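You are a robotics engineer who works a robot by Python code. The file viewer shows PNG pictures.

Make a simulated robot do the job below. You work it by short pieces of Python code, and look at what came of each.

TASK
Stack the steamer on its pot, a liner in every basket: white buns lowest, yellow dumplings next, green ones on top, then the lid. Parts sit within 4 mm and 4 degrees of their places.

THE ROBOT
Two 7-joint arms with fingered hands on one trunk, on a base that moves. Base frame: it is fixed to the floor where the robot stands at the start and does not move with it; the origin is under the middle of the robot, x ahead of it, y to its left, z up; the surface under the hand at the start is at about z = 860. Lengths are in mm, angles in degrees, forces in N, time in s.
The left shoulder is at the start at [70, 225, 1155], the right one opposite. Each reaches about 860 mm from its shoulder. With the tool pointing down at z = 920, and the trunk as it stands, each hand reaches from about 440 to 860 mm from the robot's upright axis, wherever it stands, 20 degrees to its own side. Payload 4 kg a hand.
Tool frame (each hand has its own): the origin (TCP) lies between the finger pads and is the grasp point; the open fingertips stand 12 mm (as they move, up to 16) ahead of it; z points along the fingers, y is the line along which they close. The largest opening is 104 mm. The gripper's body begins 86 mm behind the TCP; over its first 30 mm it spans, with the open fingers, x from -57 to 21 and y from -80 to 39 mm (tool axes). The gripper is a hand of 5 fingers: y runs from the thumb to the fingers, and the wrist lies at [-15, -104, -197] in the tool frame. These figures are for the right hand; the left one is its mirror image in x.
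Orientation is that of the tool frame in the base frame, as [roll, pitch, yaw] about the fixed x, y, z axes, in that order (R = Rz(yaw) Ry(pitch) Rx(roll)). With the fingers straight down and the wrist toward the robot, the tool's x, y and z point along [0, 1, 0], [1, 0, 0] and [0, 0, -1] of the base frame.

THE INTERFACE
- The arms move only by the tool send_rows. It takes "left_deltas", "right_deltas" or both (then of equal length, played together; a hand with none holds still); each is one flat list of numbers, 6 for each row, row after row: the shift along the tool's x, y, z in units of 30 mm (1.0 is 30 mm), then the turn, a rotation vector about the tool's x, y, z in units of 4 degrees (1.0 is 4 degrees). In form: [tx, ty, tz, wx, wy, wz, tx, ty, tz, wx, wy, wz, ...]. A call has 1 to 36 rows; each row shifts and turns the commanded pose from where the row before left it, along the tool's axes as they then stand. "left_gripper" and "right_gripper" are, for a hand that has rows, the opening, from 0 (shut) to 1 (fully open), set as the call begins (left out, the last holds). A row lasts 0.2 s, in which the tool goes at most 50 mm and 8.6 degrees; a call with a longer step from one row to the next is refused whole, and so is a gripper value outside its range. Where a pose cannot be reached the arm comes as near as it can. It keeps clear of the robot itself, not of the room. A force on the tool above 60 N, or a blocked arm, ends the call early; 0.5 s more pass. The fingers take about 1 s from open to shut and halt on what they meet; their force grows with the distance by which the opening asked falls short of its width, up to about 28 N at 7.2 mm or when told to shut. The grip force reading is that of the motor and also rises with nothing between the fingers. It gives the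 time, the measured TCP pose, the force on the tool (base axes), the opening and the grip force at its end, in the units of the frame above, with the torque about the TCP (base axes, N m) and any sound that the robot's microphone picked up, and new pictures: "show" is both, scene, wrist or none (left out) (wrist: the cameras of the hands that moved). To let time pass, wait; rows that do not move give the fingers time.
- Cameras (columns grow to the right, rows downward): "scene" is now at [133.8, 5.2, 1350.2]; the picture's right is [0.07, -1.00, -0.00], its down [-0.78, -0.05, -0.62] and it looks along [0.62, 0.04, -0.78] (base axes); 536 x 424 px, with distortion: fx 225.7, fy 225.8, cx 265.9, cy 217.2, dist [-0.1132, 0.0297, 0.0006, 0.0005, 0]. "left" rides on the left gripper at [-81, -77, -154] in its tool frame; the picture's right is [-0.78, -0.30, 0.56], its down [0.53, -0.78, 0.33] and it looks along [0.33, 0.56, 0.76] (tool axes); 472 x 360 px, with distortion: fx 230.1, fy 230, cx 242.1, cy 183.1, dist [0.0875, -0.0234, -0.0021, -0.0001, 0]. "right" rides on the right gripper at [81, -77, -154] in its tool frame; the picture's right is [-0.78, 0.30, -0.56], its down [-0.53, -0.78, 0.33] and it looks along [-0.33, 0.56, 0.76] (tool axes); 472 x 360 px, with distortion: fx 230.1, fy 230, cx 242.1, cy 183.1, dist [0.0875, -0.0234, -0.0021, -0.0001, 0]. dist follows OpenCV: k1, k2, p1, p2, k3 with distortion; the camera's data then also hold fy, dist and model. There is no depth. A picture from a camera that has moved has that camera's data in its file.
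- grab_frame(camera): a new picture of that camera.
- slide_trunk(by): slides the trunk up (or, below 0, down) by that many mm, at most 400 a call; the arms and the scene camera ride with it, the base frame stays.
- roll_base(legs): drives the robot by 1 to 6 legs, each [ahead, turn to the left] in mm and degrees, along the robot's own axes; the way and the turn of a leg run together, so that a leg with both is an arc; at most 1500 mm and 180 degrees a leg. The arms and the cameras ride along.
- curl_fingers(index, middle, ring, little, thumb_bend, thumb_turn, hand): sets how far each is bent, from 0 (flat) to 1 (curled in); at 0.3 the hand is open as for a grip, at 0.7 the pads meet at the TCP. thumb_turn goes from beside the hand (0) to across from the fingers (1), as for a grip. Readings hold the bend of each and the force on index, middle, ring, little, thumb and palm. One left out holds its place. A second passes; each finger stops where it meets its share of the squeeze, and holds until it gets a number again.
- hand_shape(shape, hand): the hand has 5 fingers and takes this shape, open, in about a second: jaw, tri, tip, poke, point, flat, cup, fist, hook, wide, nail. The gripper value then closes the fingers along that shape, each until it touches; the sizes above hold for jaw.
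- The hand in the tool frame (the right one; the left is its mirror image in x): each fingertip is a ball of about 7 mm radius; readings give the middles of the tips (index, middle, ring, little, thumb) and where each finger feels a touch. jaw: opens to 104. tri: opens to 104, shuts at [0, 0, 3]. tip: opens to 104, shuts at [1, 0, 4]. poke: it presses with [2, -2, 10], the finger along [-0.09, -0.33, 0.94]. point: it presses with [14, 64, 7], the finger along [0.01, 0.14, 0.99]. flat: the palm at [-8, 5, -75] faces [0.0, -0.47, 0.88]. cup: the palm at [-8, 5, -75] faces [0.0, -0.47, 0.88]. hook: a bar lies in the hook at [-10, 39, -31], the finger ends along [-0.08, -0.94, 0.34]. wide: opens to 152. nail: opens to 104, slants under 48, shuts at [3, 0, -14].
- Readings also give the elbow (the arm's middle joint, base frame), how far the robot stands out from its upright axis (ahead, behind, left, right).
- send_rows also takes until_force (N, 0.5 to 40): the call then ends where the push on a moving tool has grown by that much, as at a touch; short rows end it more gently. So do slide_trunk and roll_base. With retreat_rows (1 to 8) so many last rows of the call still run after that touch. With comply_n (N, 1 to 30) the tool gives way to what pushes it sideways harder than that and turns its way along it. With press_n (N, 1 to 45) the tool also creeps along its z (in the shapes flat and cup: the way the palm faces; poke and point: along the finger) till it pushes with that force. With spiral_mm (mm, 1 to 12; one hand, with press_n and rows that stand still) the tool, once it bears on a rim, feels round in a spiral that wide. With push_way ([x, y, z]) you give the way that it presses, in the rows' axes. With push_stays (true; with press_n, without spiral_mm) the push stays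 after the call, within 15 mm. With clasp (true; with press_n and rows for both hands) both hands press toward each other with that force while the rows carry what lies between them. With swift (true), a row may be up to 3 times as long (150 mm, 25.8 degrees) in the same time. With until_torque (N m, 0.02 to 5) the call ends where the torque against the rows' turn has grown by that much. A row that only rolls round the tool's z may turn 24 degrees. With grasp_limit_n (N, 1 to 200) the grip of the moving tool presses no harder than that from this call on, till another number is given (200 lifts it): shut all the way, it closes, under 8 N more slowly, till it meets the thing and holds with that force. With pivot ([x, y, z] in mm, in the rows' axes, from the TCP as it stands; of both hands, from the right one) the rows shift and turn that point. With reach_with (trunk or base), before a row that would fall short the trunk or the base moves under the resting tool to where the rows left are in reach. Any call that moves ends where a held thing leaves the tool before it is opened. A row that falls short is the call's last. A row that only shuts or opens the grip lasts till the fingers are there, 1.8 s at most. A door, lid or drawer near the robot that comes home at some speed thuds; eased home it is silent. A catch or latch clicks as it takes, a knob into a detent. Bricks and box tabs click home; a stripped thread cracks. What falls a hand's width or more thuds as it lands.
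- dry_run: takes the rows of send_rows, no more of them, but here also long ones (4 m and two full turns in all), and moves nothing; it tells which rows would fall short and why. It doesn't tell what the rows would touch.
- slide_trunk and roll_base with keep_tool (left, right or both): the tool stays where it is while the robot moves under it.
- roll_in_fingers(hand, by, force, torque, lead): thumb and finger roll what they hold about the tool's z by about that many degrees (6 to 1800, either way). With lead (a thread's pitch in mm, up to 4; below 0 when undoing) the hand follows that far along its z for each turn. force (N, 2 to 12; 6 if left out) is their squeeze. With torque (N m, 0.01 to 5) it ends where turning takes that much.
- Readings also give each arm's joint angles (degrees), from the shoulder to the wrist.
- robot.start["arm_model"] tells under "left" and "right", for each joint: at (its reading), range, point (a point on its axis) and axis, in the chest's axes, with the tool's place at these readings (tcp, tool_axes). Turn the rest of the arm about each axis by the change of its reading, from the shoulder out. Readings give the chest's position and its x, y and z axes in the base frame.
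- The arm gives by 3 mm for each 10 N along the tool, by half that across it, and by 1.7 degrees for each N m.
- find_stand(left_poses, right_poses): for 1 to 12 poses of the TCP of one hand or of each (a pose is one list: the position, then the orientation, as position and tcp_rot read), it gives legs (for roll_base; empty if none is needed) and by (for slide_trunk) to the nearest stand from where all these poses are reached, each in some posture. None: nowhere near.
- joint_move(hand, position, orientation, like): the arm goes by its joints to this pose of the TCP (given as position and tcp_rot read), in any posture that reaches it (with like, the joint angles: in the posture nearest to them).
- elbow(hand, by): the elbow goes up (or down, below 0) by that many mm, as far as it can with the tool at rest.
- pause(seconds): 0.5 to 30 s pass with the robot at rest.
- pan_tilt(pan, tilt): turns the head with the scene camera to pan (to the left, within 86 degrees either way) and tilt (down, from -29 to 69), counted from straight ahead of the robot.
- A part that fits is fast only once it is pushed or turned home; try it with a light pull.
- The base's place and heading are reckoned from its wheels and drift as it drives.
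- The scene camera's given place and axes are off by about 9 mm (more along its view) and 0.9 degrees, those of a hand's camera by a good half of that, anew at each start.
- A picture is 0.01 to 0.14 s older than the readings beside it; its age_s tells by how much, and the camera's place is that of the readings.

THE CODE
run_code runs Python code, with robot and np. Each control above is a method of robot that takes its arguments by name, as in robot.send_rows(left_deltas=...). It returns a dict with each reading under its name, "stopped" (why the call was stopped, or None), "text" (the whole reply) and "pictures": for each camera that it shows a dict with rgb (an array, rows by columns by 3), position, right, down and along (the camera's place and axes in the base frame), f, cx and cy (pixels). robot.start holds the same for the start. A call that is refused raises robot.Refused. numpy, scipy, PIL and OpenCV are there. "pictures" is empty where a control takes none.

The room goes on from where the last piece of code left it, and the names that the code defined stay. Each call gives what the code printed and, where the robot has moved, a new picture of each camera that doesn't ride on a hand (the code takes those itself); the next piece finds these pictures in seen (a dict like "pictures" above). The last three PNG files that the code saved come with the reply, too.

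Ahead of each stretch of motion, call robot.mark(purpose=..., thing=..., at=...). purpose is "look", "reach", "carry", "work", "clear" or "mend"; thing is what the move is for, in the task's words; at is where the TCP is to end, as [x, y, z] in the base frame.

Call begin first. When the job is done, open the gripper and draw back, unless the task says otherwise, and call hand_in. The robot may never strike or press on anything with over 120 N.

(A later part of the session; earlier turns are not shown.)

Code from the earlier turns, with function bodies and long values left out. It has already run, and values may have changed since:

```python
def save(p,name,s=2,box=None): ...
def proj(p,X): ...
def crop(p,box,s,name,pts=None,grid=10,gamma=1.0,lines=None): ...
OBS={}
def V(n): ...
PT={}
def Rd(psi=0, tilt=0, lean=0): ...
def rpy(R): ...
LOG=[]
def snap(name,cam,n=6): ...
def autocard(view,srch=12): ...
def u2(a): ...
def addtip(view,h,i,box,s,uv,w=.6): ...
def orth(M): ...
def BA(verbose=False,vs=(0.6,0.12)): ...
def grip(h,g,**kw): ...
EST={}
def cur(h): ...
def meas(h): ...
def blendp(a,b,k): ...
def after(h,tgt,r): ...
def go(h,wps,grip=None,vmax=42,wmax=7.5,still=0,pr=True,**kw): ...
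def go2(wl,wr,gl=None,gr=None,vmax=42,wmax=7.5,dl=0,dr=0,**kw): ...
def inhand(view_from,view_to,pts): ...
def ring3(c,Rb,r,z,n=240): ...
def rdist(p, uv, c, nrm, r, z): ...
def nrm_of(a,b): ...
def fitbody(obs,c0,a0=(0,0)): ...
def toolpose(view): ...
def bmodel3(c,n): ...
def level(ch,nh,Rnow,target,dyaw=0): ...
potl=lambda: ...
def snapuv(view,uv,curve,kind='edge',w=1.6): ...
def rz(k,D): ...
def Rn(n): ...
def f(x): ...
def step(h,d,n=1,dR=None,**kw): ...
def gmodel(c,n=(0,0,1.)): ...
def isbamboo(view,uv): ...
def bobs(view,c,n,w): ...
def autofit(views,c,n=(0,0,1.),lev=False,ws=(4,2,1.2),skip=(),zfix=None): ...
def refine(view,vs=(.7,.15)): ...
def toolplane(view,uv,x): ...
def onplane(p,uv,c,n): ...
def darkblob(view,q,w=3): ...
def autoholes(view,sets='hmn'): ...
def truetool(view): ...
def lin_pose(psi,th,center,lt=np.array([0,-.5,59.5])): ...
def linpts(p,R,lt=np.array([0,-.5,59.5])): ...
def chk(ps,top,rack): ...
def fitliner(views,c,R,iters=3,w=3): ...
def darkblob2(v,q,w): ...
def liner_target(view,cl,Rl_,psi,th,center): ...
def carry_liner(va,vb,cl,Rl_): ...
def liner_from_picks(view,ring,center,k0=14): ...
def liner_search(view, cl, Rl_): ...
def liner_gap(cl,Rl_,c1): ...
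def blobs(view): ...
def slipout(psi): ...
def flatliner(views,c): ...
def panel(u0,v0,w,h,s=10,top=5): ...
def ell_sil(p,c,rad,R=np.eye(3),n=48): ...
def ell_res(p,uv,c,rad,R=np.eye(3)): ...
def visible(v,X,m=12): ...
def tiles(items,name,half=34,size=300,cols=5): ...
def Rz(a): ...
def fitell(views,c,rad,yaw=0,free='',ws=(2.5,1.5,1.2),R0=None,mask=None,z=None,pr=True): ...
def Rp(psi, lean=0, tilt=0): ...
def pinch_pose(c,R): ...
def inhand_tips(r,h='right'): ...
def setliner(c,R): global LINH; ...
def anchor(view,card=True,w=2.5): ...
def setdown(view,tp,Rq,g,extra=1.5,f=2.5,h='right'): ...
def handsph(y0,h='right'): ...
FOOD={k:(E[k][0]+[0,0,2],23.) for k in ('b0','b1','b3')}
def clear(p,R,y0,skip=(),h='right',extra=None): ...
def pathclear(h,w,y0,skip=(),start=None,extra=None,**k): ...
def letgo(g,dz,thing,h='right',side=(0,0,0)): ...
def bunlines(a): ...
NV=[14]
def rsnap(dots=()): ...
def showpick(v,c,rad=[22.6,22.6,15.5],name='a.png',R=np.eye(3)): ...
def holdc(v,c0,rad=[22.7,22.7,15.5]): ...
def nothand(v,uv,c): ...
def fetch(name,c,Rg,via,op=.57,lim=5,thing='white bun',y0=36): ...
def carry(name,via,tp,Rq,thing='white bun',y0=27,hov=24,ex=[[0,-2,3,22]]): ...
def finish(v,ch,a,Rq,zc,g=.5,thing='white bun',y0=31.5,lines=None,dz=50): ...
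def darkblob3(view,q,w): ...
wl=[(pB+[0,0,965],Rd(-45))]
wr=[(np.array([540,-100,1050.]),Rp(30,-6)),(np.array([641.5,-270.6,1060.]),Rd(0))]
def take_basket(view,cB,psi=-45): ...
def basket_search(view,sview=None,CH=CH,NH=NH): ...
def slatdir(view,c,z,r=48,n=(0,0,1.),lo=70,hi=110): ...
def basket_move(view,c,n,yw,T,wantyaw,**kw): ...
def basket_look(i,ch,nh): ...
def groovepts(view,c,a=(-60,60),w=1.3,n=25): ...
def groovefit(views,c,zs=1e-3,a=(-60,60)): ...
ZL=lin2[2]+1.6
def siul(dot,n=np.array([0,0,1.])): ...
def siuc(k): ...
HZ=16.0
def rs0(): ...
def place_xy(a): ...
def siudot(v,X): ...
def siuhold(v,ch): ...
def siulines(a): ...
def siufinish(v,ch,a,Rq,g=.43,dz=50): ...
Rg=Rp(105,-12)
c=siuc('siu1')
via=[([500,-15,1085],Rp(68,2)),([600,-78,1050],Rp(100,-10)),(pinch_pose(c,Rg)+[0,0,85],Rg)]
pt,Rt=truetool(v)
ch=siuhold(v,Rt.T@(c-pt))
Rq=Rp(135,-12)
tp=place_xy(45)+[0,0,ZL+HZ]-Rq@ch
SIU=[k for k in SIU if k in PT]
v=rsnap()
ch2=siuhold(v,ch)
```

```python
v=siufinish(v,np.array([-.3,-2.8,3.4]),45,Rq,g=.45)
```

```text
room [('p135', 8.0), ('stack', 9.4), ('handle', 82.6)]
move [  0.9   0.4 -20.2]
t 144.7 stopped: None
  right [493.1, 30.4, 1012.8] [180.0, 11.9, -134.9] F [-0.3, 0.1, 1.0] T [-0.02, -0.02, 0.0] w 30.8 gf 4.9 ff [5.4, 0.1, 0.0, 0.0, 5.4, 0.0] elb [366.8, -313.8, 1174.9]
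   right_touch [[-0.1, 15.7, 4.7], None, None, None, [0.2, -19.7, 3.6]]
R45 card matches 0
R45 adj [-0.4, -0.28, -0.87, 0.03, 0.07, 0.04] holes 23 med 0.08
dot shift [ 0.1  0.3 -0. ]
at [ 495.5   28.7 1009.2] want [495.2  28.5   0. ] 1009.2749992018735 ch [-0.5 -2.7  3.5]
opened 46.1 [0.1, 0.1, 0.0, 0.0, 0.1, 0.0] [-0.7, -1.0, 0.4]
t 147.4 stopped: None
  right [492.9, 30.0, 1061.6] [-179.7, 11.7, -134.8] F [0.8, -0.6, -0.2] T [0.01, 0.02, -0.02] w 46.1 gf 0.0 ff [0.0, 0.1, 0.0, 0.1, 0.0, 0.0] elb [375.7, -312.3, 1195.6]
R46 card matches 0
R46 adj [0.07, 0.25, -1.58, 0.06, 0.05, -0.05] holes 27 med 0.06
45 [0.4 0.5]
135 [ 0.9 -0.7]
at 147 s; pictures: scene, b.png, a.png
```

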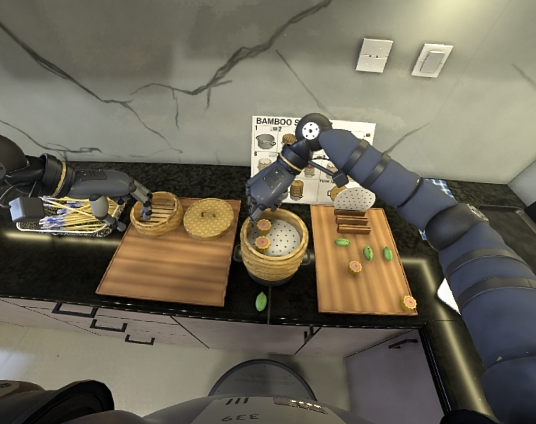

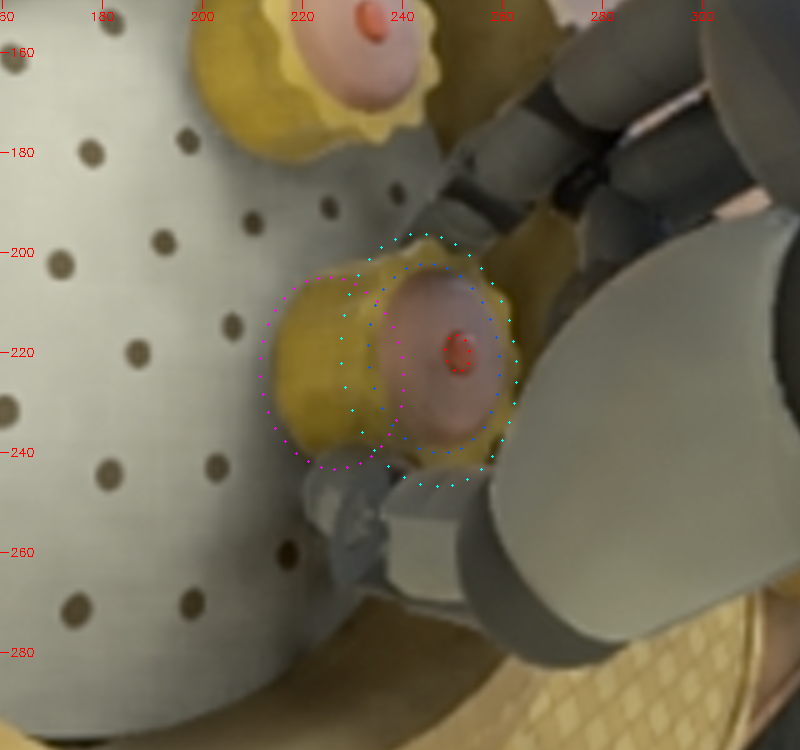

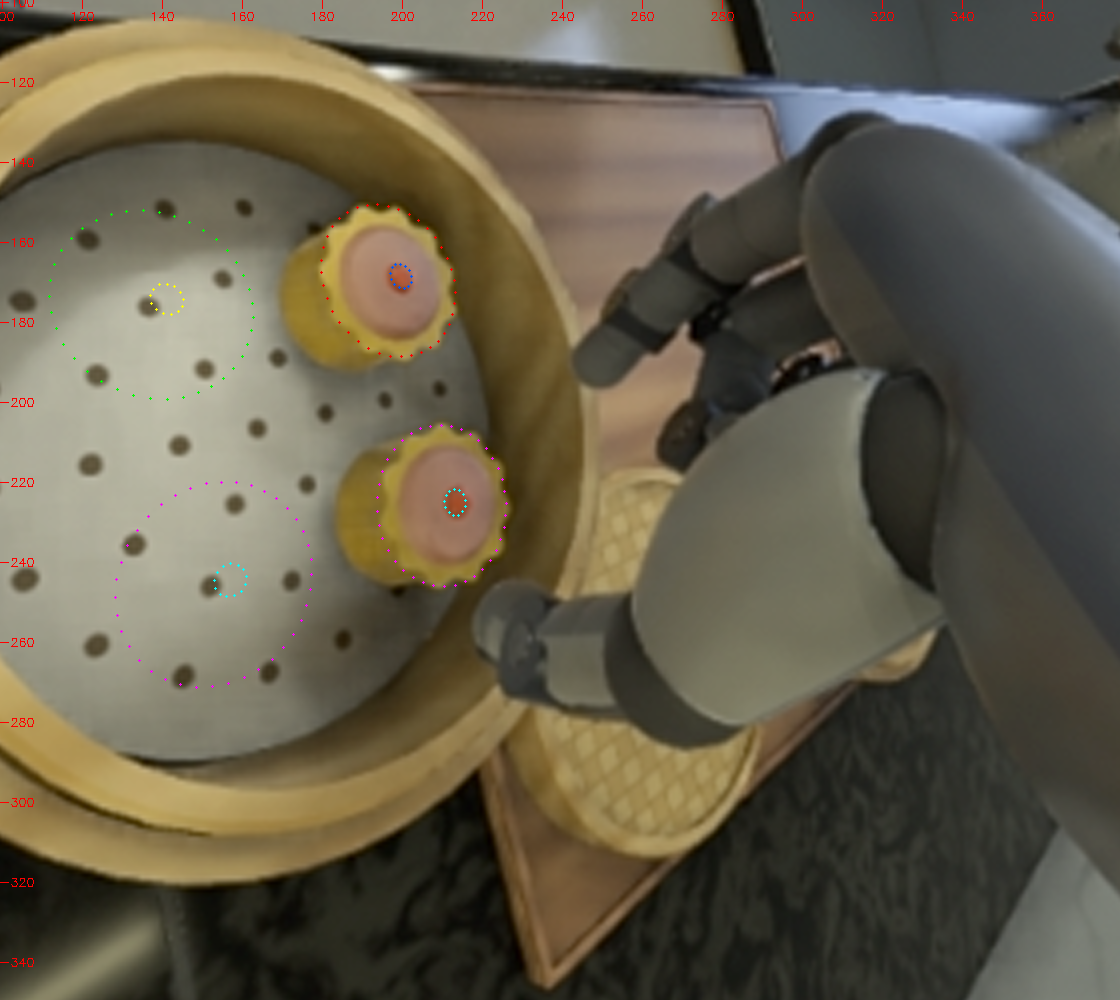

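```python
Rg=Rp(105,10); c=siuc('siu3')
via=[([485,-30,1082],Rp(127,-6)),([465,-160,1055],Rp(112,5)),(pinch_pose(c,Rg)+[0,0,80],Rg)]
r=fetch('siu3',c,Rg,via,op=.46,lim=5,thing='yellow dumpling',y0=31)
v=rs0(); pt,Rt=truetool(v); print(pt,rpy(Rt),Rt.T@(c-pt)); ch=siuhold(v,Rt.T@(c-pt)); print(ch)
```

```text
12 rows; nearest [('stack', (22.2, 4)), ('g2', (22.2, 11)), ('p45', (32.4, 0)), ('p135', (34.9, 0))]
t 150.2 stopped: None
  right [458.7, -244.8, 886.7] [179.7, -10.1, -165.0] F [0.3, 0.3, -0.4] T [0.0, -0.02, 0.03] w 47.0 gf 0.0 ff [0.0, 0.0, 0.0, 0.0, 0.0, 0.0] elb [260.5, -462.7, 1157.2]
t 151.7 stopped: None
  right [458.7, -244.7, 887.1] [179.7, -10.0, -165.0] F [0.4, 1.0, 0.2] T [0.0, -0.03, -0.01] w 32.0 gf 4.9 ff [4.6, 0.0, 0.1, 0.0, 4.7, 0.1] elb [258.7, -462.8, 1156.9]
   right_touch [[0.3, 16.4, 4.2], None, None, None, [-0.6, -18.8, 1.4]]
   tips [[0.1, 20.8, 4.0], [-9.3, -3.5, -51.3], [-25.3, -6.9, -60.8], [-35.8, -6.6, -65.9], [-0.1, -24.6, 2.7]]
R47 card matches 0
[ 456.8 -244.6  886.9] [ 180.   -10.  -165.1] [ 1.  -1.4  2.7]
dot shift [ 0.6 -0.1 -0. ]
[ 0.5 -1.6  2.6]
at 152 s; pictures: scene, b.png
```

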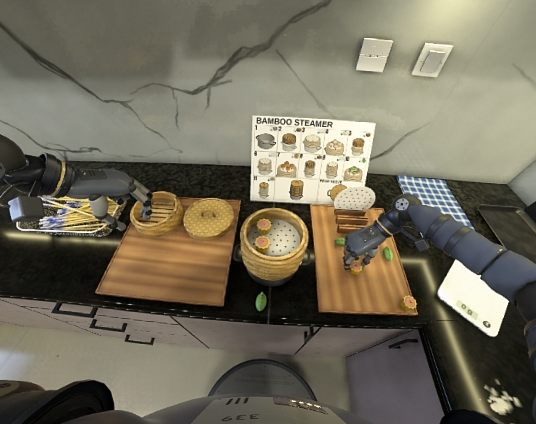

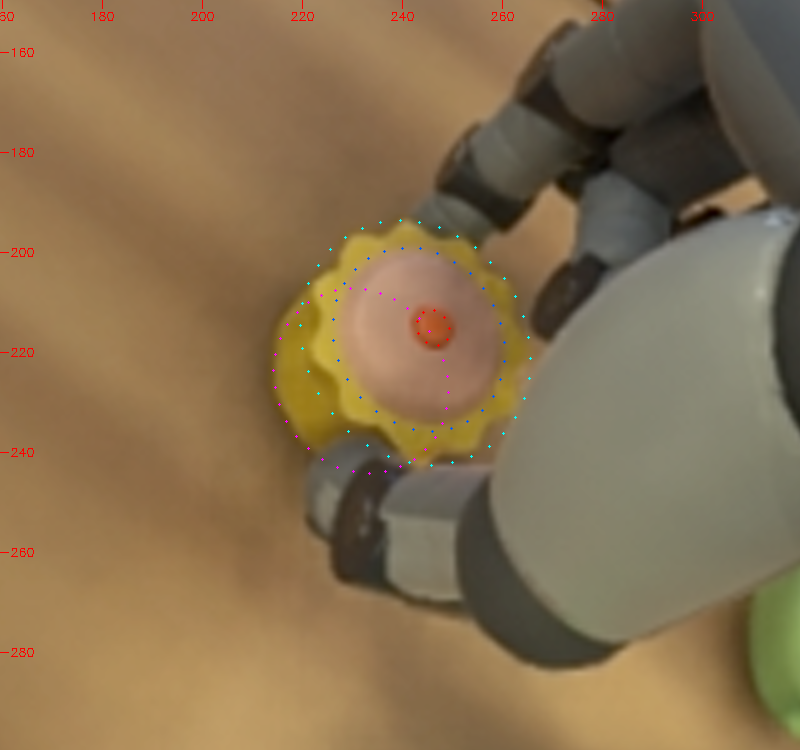

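```python
Rq=Rp(133,10); tp=place_xy(225)+[0,0,ZL+HZ]-Rq@ch; print(tp)
PT.pop('siu3'); OBS.pop('siu3'); SIU=[k for k in SIU if k in PT]
r=carry('siu3',[([450,-190,1030],Rp(115,10)),([444,-110,1082],Rp(126,10))],tp,Rq,thing='yellow dumpling',y0=23,hov=20,ex=[[0,-1,3,21]])
v=rsnap(); ch2=siuhold(v,ch); print(ch2)
save(V(v),'a.png',2)
```

```text
[ 438.8  -23.2 1011.7]
12 rows; nearest [('stack', (11.5, 11)), ('p135', (16.2, 11)), ('g2', (27.6, 0)), ('g1', (37.7, 0))]
t 154.6 stopped: None
  right [438.3, -21.4, 1031.4] [179.9, -10.0, -136.9] F [0.3, 0.1, -0.3] T [0.0, 0.01, 0.0] w 30.0 gf 5.2 ff [4.8, 0.1, 0.0, 0.0, 4.8, 0.0] elb [372.4, -321.0, 1191.3]
   right_touch [[1.0, 15.9, 4.1], None, None, None, [0.1, -19.3, 3.3]]
R48 card matches 0
R48 adj [-0.36, -0.14, -0.06, -0.03, 0.0, 0.07] holes 9 med 0.07
dot shift [ 0.2 -0.4 -0. ]
[ 0.7 -2.   2.6]
at 155 s; pictures: scene, b.png, a.png
```

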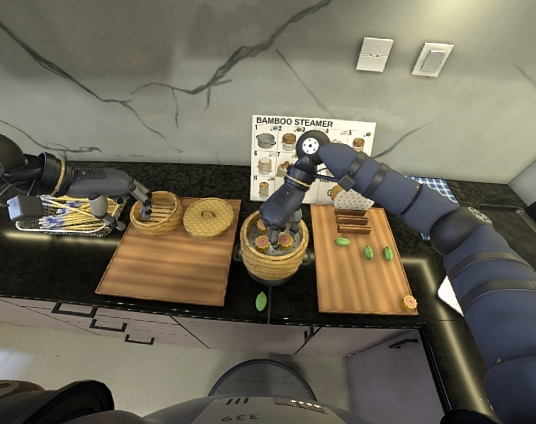

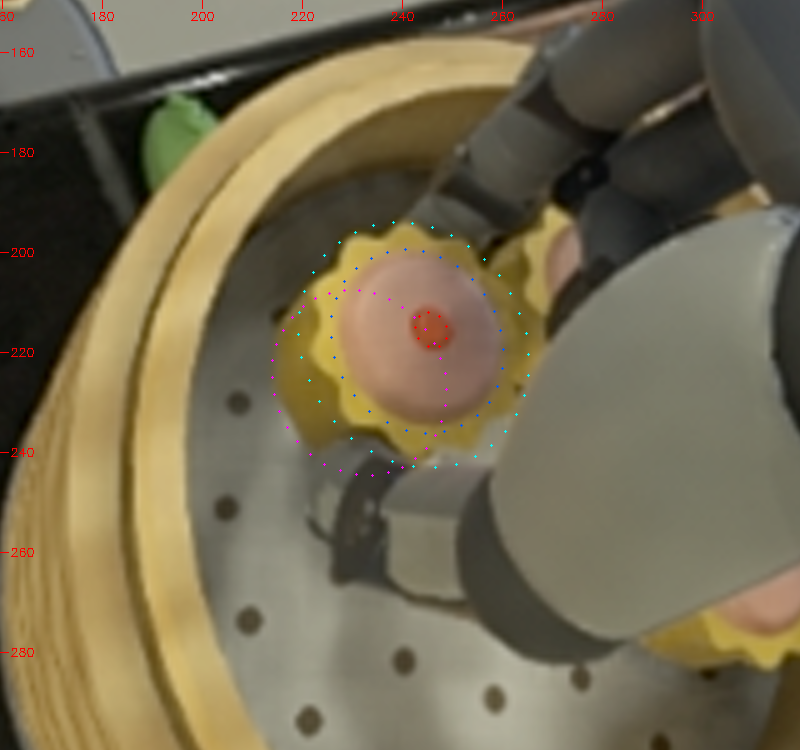

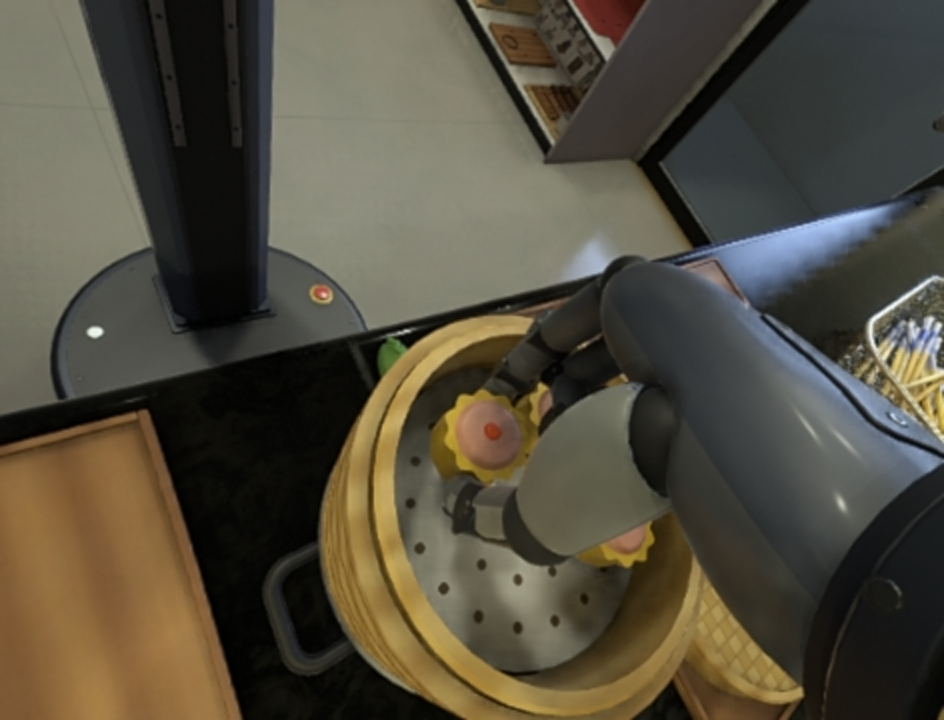

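```python
v=siufinish(v,ch2,225,Rq,g=.43)
```

```text
room [('stack', 7.4), ('p135', 8.8), ('p45', 23.7)]
move [  1.1  -0.5 -19.4]
t 156.2 stopped: None
  right [439.9, -22.1, 1011.0] [179.7, -9.9, -136.7] F [-0.1, -0.2, 1.7] T [-0.03, -0.01, -0.04] w 30.2 gf 5.1 ff [4.4, 0.0, 0.1, 0.1, 4.7, 0.1] elb [366.0, -318.9, 1180.5]
   right_touch [[0.7, 15.9, 3.8], None, None, None, [0.9, -20.2, 3.0]]
R49 card matches 0
R49 adj [-0.18, 0.58, -1.1, -0.13, 0.02, 0.0] holes 7 med 0.14
dot shift [-0.3 -0.1 -0. ]
at [ 439.1  -25.5 1007.7] want [439.2 -24.9   0. ] 1009.2749992018735 ch [ 1.  -1.9  2.7]
opened 45.0 [0.1, 0.0, 0.0, 0.1, 0.0, 0.0] [0.0, -0.1, -0.3]
t 159.0 stopped: None
  right [438.2, -23.1, 1060.8] [179.8, -9.9, -136.7] F [-0.1, -0.1, 0.2] T [-0.02, -0.01, 0.01] w 45.0 gf 0.0 ff [0.0, 0.0, 0.0, 0.1, 0.1, 0.0] elb [376.8, -320.3, 1199.8]
R50 card matches 0
R50 adj [-0.12, 0.16, 0.54, 0.01, 0.02, 0.07] holes 12 med 0.13
45 None
135 [ 0.2 -7.7]
225 [-0.1 -1. ]
at 159 s; pictures: scene, b.png, a.png
```

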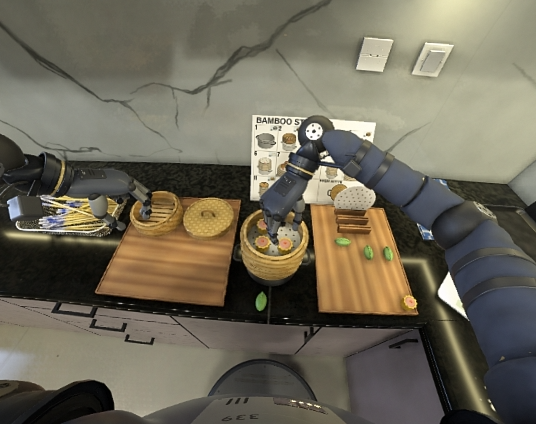

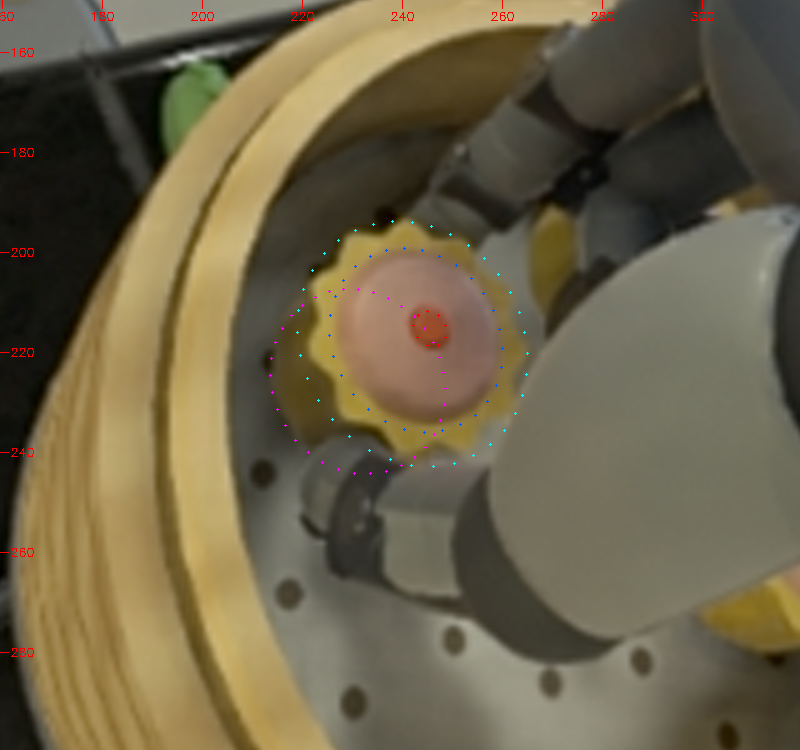

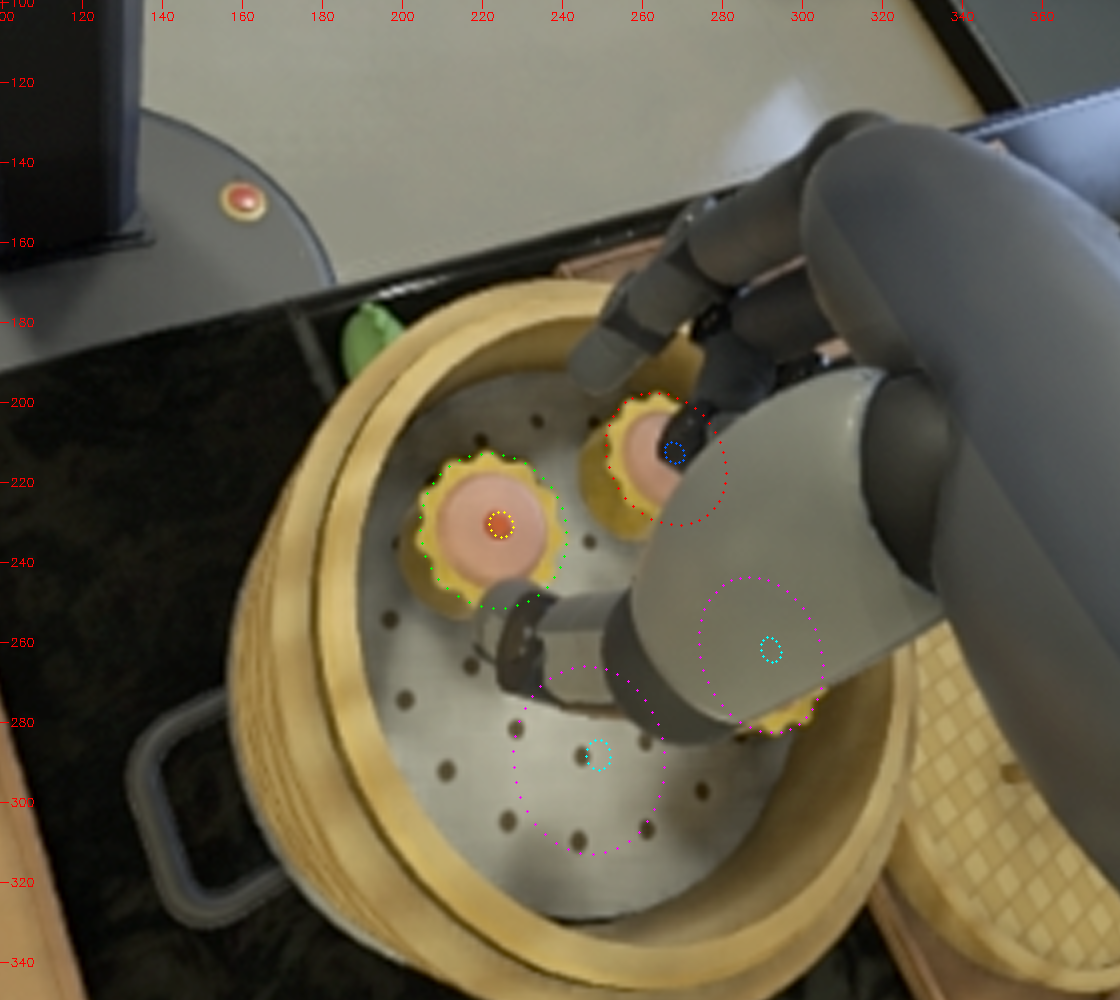

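```python
X=PT['siu4'].copy(); ds=[siudot(v_,X) for v_ in ('R20','R0','S0','S2','S24','S25')]; print(np.array([d-X for d in ds if d is not None]))
X=X+.35*(ds[0]-X); c=X-[0,0,29.3-17]
Rg=Rp(48,-11)
via=[([425,-80,1078],Rp(122,8)),([385,-250,1030],Rp(78,-3)),(pinch_pose(c,Rg)+[4,12,75],Rg)]
r=fetch('siu4',c,Rg,via,op=.46,lim=5,thing='yellow dumpling',y0=31)
HZ=17.
v=rs0(); pt,Rt=truetool(v); print(pt,rpy(Rt),Rt.T@(c-pt)); ch=siuhold(v,Rt.T@(c-pt)); print(ch)
save(V(v),'a.png',2)
```

```text
[[ 0.7 -1.1  0. ]
 [ 0.   0.1  0. ]
 [-0.1  0.1 -0. ]
 [ 0.1  0.4  0. ]
 [-0.2 -0.2  0. ]
 [-0.5 -0.1  0. ]]
16 rows; nearest [('stack', (23.5, 0)), ('p225', (31.3, 0)), ('p135', (38.9, 0)), ('p45', (70.6, 0))]
t 162.5 stopped: None
  right [352.4, -384.4, 888.4] [-179.9, 11.1, 138.1] F [0.0, 0.3, 0.8] T [0.03, -0.04, 0.03] w 46.4 gf 0.1 ff [0.0, 0.0, 0.0, 0.0, 0.0, 0.0] elb [65.3, -552.4, 1295.6]
t 163.8 stopped: None
  right [352.5, -384.4, 888.7] [-179.9, 11.2, 138.1] F [0.2, 0.0, 0.5] T [0.03, -0.01, -0.01] w 30.1 gf 4.7 ff [4.5, 0.0, 0.0, 0.0, 4.4, 0.1] elb [65.3, -552.4, 1295.6]
   right_touch [[0.0, 15.9, 3.9], None, None, None, [0.1, -19.6, 2.6]]
   tips [[0.1, 20.9, 5.2], [-9.6, -3.2, -51.2], [-24.7, -6.8, -58.6], [-35.4, -8.0, -64.9], [0.4, -24.1, 3.0]]
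R51 card matches 10
R51 adj [0.18, -0.03, -0.3, 0.11, 0.17, 0.07] 10
[ 352.5 -383.7  889.6] [-179.9   11.1  138. ] [ 0.9 -0.3  4.2]
dot shift [-0.8 -1.1 -0. ]
[ 0.7 -1.7  4.2]
at 164 s; pictures: scene, b.png, a.png
```

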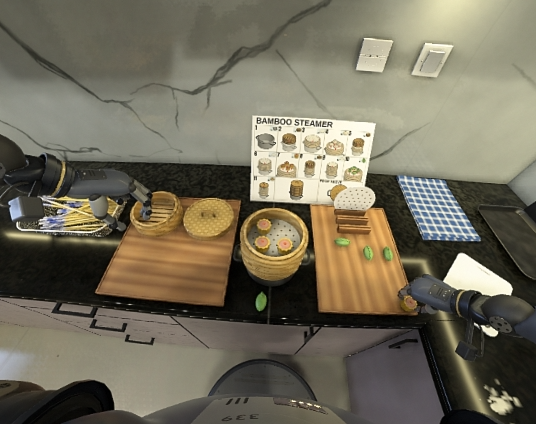

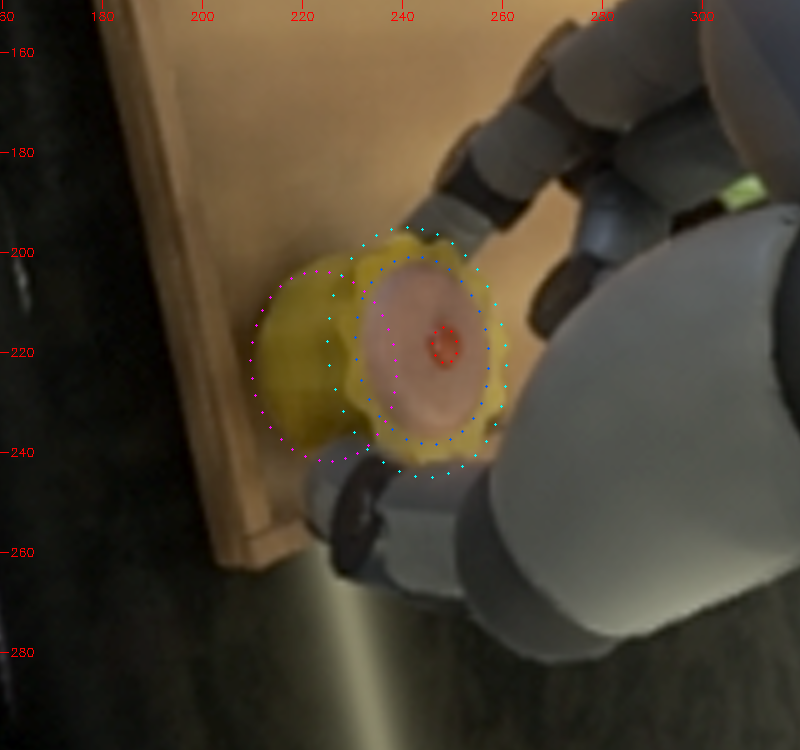

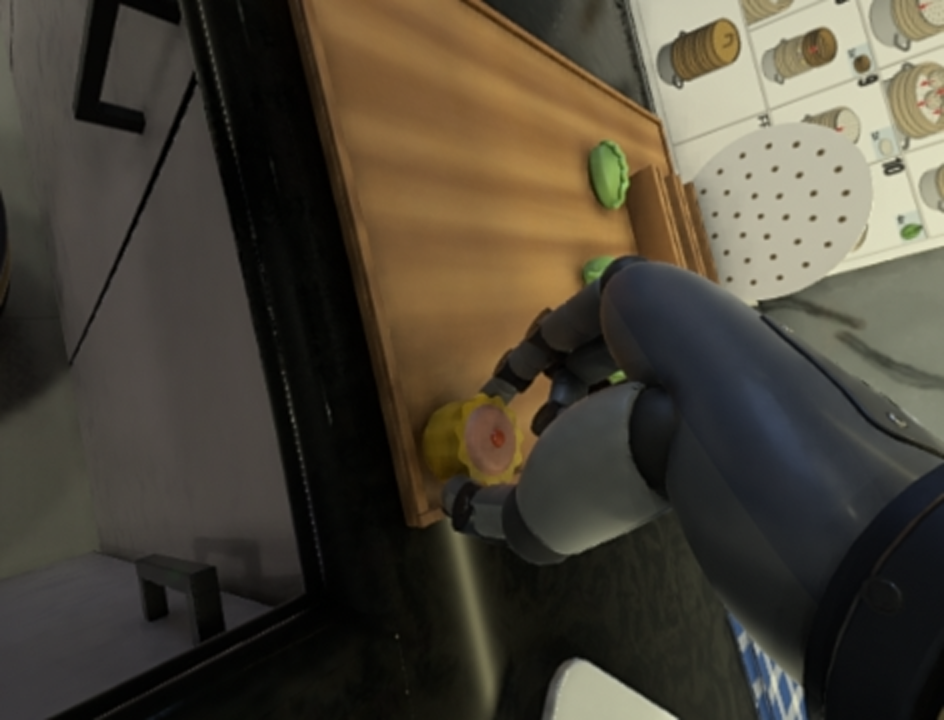

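```python
snap('S29','scene'); autocard('S29',8); refine('S29')
for b in (45,135,225):
    d=siudot('S29',place_xy(b)+[0,0,ZL+29.3]); print(b,None if d is None else (d-place_xy(b))[:2])
Rq=Rp(44,-11); tp=place_xy(315)+[0,0,ZL+HZ]-Rq@ch; print(tp)
PT.pop('siu4'); OBS.pop('siu4'); SIU=[]
r=carry('siu4',[([410,-240,1040],Rp(46,-11)),([462,-110,1084],Rp(45,-11))],tp,Rq,thing='yellow dumpling',y0=23,hov=20,ex=[[0,-1,3,21]])
v=rsnap(); ch2=siuhold(v,ch); print(ch2)
save(V(v),'a.png',2)
```

```text
S29 card matches 61
S29 adj [0.01, -0.01, -0.09, -0.0, 0.02, -0.01] 61
45 [0.2 0.7]
135 [ 1.  -0.4]
225 [-0.4 -0.8]
[ 495.1  -24.9 1014.5]
15 rows; nearest [('stack', (10.7, 14)), ('p45', (17.7, 14)), ('p225', (18.6, 14)), ('p135', (39.6, 14))]
t 167.5 stopped: None
  right [494.9, -24.7, 1035.9] [179.8, 11.1, 134.1] F [-0.3, -0.2, 0.5] T [0.02, 0.02, 0.02] w 31.1 gf 4.8 ff [4.8, 0.0, 0.0, 0.0, 4.8, 0.0] elb [338.1, -379.8, 1168.2]
   right_touch [[0.2, 16.2, 3.5], None, None, None, [0.1, -20.3, 3.3]]
R52 card matches 9
R52 adj [0.54, 0.09, -0.41, 0.07, 0.1, 0.05] holes 18 med 0.14
dot shift [-0.1 -0.7 -0. ]
[ 0.3 -2.2  4.3]
at 167 s; pictures: scene, b.png, a.png
```

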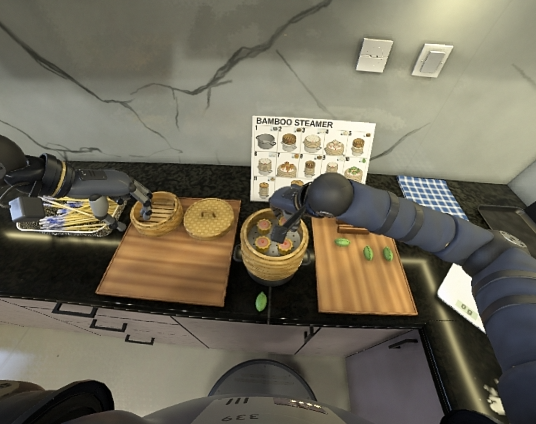

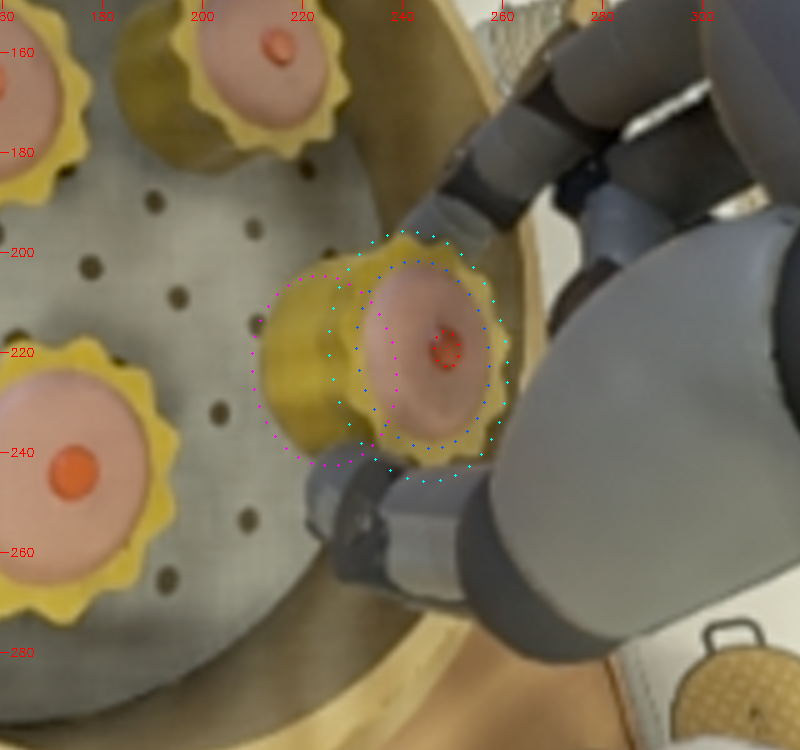

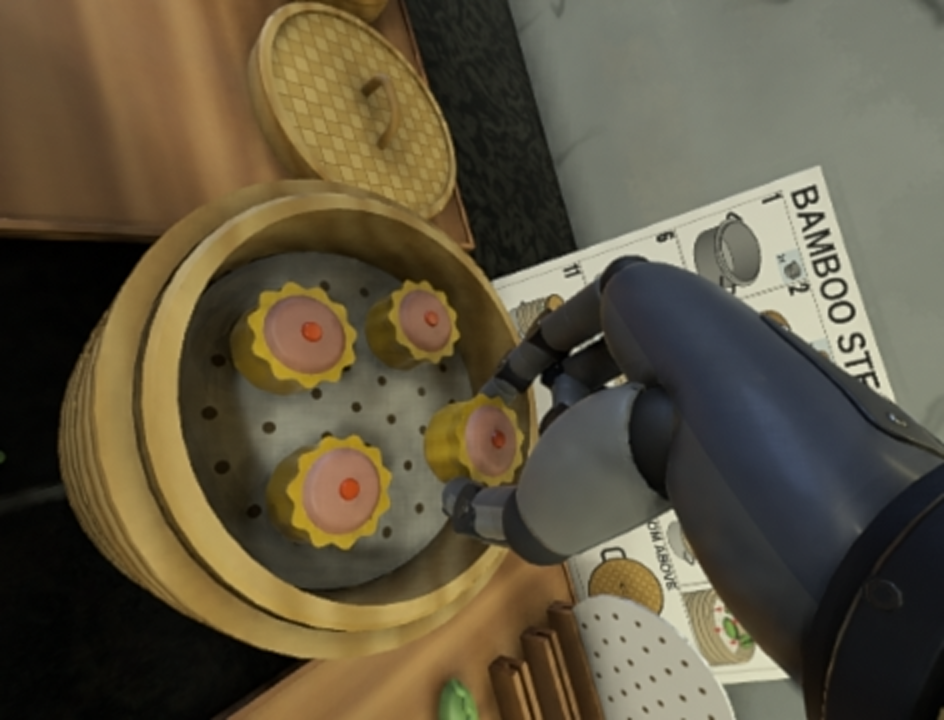

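```python
v=siufinish(v,ch2,315,Rq,g=.44)
```

```text
room [('stack', 9.4), ('p45', 9.8), ('p225', 10.3)]
move [ -0.1   1.  -20.5]
t 168.8 stopped: None
  right [494.9, -24.3, 1014.4] [-179.8, 10.8, 133.9] F [0.4, -0.7, 0.7] T [0.0, 0.01, 0.01] w 30.0 gf 5.2 ff [4.4, 0.0, 0.1, 0.0, 4.7, 0.0] elb [335.5, -379.2, 1164.3]
   right_touch [[0.7, 16.1, 4.0], None, None, None, [0.0, -19.0, 3.3]]
R53 card matches 8
R53 adj [1.26, 0.09, 0.04, 0.19, 0.14, 0.07] holes 12 med 0.12
dot shift [ 1.1  0.3 -0. ]
at [ 494.6  -25.6 1009.9] want [493.9 -26.2   0. ] 1010.2749992018735 ch [-0.3 -1.2  4.4]
opened 45.2 [0.1, 0.0, 0.1, 0.0, 0.0, 0.0] [-1.7, 0.2, 0.4]
t 171.7 stopped: None
  right [496.2, -23.4, 1063.7] [-179.8, 10.8, 133.9] F [-0.6, 0.2, -0.2] T [0.03, 0.0, -0.01] w 43.9 gf 0.1 ff [0.1, 0.1, 0.0, 0.1, 0.0, 0.0] elb [345.6, -375.0, 1187.8]
R54 card matches 7
R54 adj [-0.37, 0.41, -0.17, 0.17, 0.1, 0.06] holes 13 med 0.09
45 [-0.1  0.6]
135 [ 0.4 -0.7]
225 [-0.2 -1.2]
315 [-0.9  0.7]
at 172 s; pictures: scene, b.png, a.png
```

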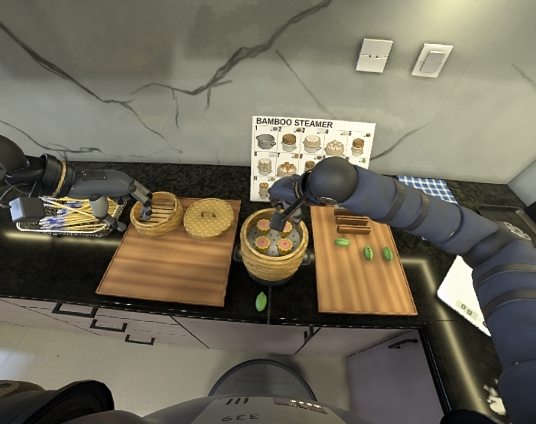

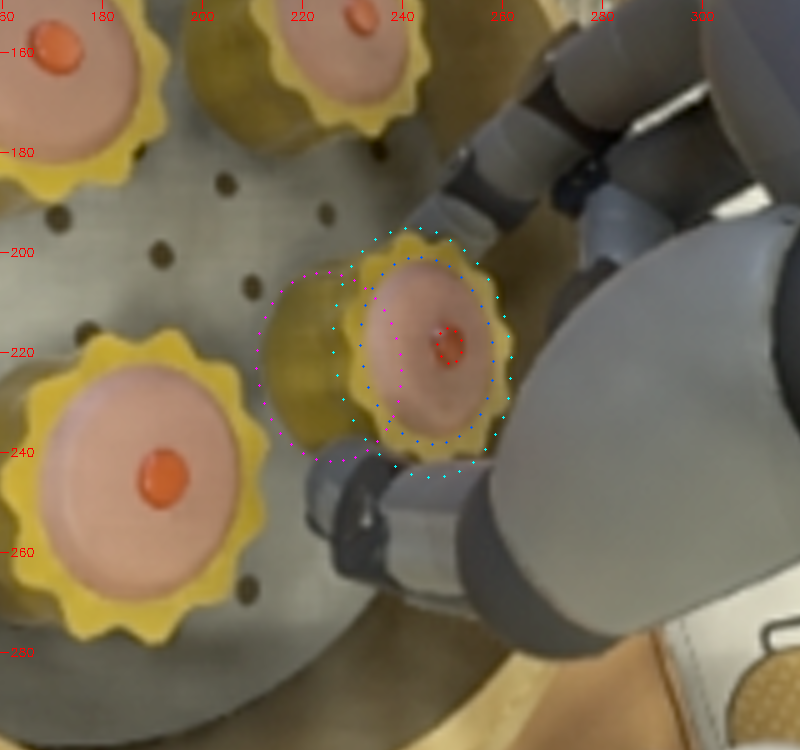

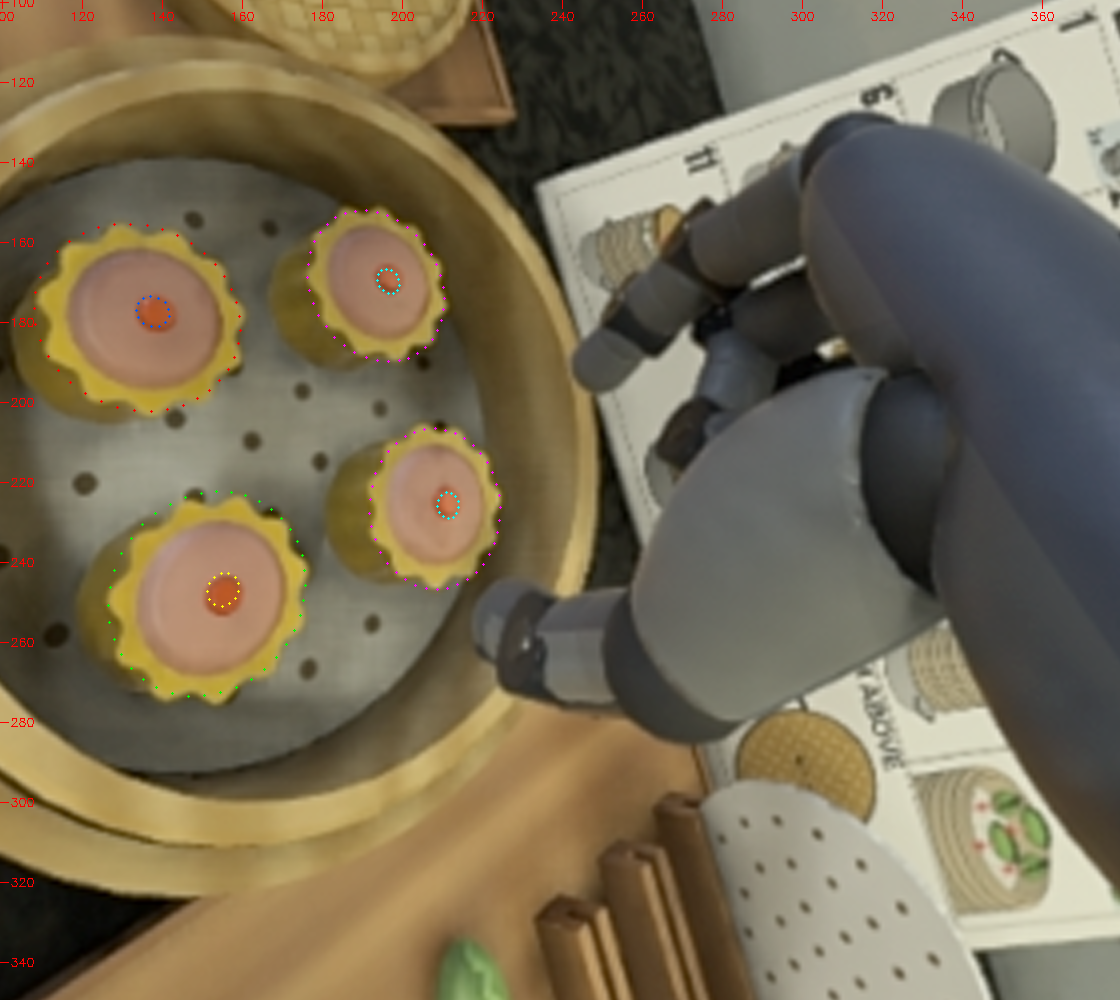

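```python
print(wl,wr,sep='\n')
print([(l['time'],l['left_position'],l['left_tcp_rot'],l['left_width']) for i,l in enumerate(LOG) if 'left_position' in l and l['time']>85 and l['time']<115 and (i==0 or np.linalg.norm(np.array(l['left_position'])-LOG[i-1].get('left_position',[0,0,0]))>2)])
print([(l['time'],l['right_position'],l['right_tcp_rot'],l['right_width']) for i,l in enumerate(LOG) if 'right_position' in l and l['time']>85 and l['time']<115 and (i==0 or np.linalg.norm(np.array(l['right_position'])-LOG[i-1].get('right_position',[0,0,0]))>2)])
cC3=autofit(['R40','R42','S29'],np.array([613,412,869.5]),lev=True)
for y0 in (14,20): print(clear(np.array([682.7,-270.6,996.5]),Rd(0),y0))
```

```text
[(array([366.6, 465.6, 965. ]), array([[ 0.7,  0.7,  0. ],
       [ 0.7, -0.7,  0. ],
       [ 0. ,  0. , -1. ]]))]
[(array([ 540., -100., 1050.]), array([[-0.5,  0.9,  0.1],
       [ 0.9,  0.5, -0.1],
       [-0.1,  0. , -1. ]])), (array([ 641.5, -270.6, 1060. ]), array([[ 0.,  1.,  0.],
       [ 1.,  0.,  0.],
       [ 0.,  0., -1.]]))]
[(92.9, [368.8, 465.6, 963.6], [179.7, 0.1, 45.0], 42.7), (94.2, [365.6, 467.3, 899.5], [179.7, 0.1, 45.0], 42.7), (100.2, [412.2, 60.3, 1039.7], [168.8, 0.0, 43.8], 9.0), (101.6, [415.0, 60.6, 1023.2], [166.8, -2.0, 33.6], 9.3), (105.5, [412.7, 59.2, 1007.7], [164.5, -3.0, 44.9], 8.7), (106.8, [413.4, 56.7, 1008.5], [165.6, -2.6, 48.0], 7.9), (110.7, [401.0, 295.5, 1134.5], [179.6, 0.4, 44.9], 37.3)]
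[(86.3, [497.0, -20.6, 986.9], [176.9, 11.9, 135.5], 38.0), (87.8, [496.2, -21.7, 962.0], [176.9, 11.9, 135.5], 38.0), (90.6, [495.4, -21.7, 1011.7], [176.9, 11.9, 135.5], 52.2), (92.9, [642.7, -270.0, 1060.7], [-179.8, 0.0, 90.2], 52.2), (112.4, [642.7, -269.0, 996.1], [-179.8, 0.1, 90.3], 19.6)]
['R40', 'R42', 'S29'] centre [612.8 412.1 868.1] tilt [-0. -0.] med 0.15 n 189
{'stack': 165.19929179317057, 'handle': 236.8090699890647, 'g0': 389.15083585147977, 'g1': 139.2913193691542, 'g2': 161.52427962036688, 'g3': 182.34159221376137, 'p135': 262.7479407192291, 'p45': 236.3939768265161, 'p225': 227.48580219329887, 'p315': 197.35796473093254, 'liner682': 5.2000000000000455, 'rack': 91.5, 'card': 75.02900491511652}
{'stack': 165.19929179317057, 'handle': 232.88034002144306, 'g0': 389.15083585147977, 'g1': 135.24225130297287, 'g2': 156.8736198967789, 'g3': 178.16375844971722, 'p135': 262.7479407192291, 'p45': 236.3939768265161, 'p225': 227.48580219329887, 'p315': 197.35796473093254, 'liner682': 11.200000000000045, 'rack': 91.5, 'card': 71.05670919768961}
at 172 s; pictures: none, as the robot has not moved
```

```python
cC=cC3[0]; pB=np.r_[cC[:2],0]-78.2*u2(-45)
wl=[(pB+[-25,-25,1020],Rd(-45)),(pB+[0,0,965],Rd(-45))]
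wr=[([535,-75,1088],Rp(32,-8)),([682,-270.6,1062],Rd(0))]
pathclear('right',wr,30)
go2(wl,wr,dry=True)
robot.mark(purpose='reach',thing='basket',at=(pB+[0,0,899.6]).tolist())
r=go2(wl,wr,gl=.42,gr=.19)
snap('L27','left'); snap('R55','right'); snap('S30','scene')
for v in ('L27','R55','S30'): autocard(v,8); refine(v)
NV[0]=55
cC4,_=autofit(['L27'],cC,lev=True); print(slatdir('S30',cC4,cC4[2]+14),slatdir('L27',cC4,cC4[2]+14))
crop(V('L27'),(0,0,472,360),2,'a.png',grid=0,lines=[proj(V('L27'),q) for q in gmodel(cC4)[:4]]); save(V('R55'),'b.png',2)
```

```text
9 rows; nearest [('stack', (27.6, 0)), ('p315', (34.1, 0)), ('p225', (41.8, 0)), ('p45', (42.4, 0))]
every row is in reach
left fingertips at the last pose, as now bent (base frame): [[569.0, 445.0, 959.0], [581.0, 457.0, 959.0], [570.0, 491.0, 1018.0], [576.0, 500.0, 1025.0], [539.0, 487.0, 960.0]]
right fingertips at the last pose, as now bent (base frame): [[713.0, -269.0, 1058.0], [680.0, -278.0, 1109.0], [676.0, -294.0, 1117.0], [674.0, -306.0, 1124.0], [652.0, -269.0, 1059.0]]
t 174.0 stopped: None
  left [557.0, 469.0, 962.7] [179.9, 0.2, 44.9] F [-0.8, 0.7, 0.1] T [0.03, 0.01, -0.01] w 43.9 gf 0.1 ff [0.1, 0.0, 0.1, 0.0, 0.0, 0.1] elb [193.8, 479.7, 1113.5]
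  right [681.6, -269.8, 1061.6] [-179.7, 0.1, 90.1] F [0.0, 0.2, 0.6] T [0.01, -0.01, 0.03] w 18.2 gf 0.1 ff [0.1, 0.1, 0.0, 0.0, 0.0, 0.0] elb [314.6, -434.5, 1208.1]
L27 card matches 0
R55 card matches 24
R55 adj [0.9, -0.49, -0.41, 0.08, 0.04, 0.01] 24
S30 card matches 55
S30 adj [0.03, -0.04, -0.05, 0.0, 0.02, -0.01] 55
['L27'] centre [610.5 411.2 869.4] tilt [-0.  0.] med 0.18 n 80
89.7 90.3
at 174 s; pictures: scene, a.png, b.png
```

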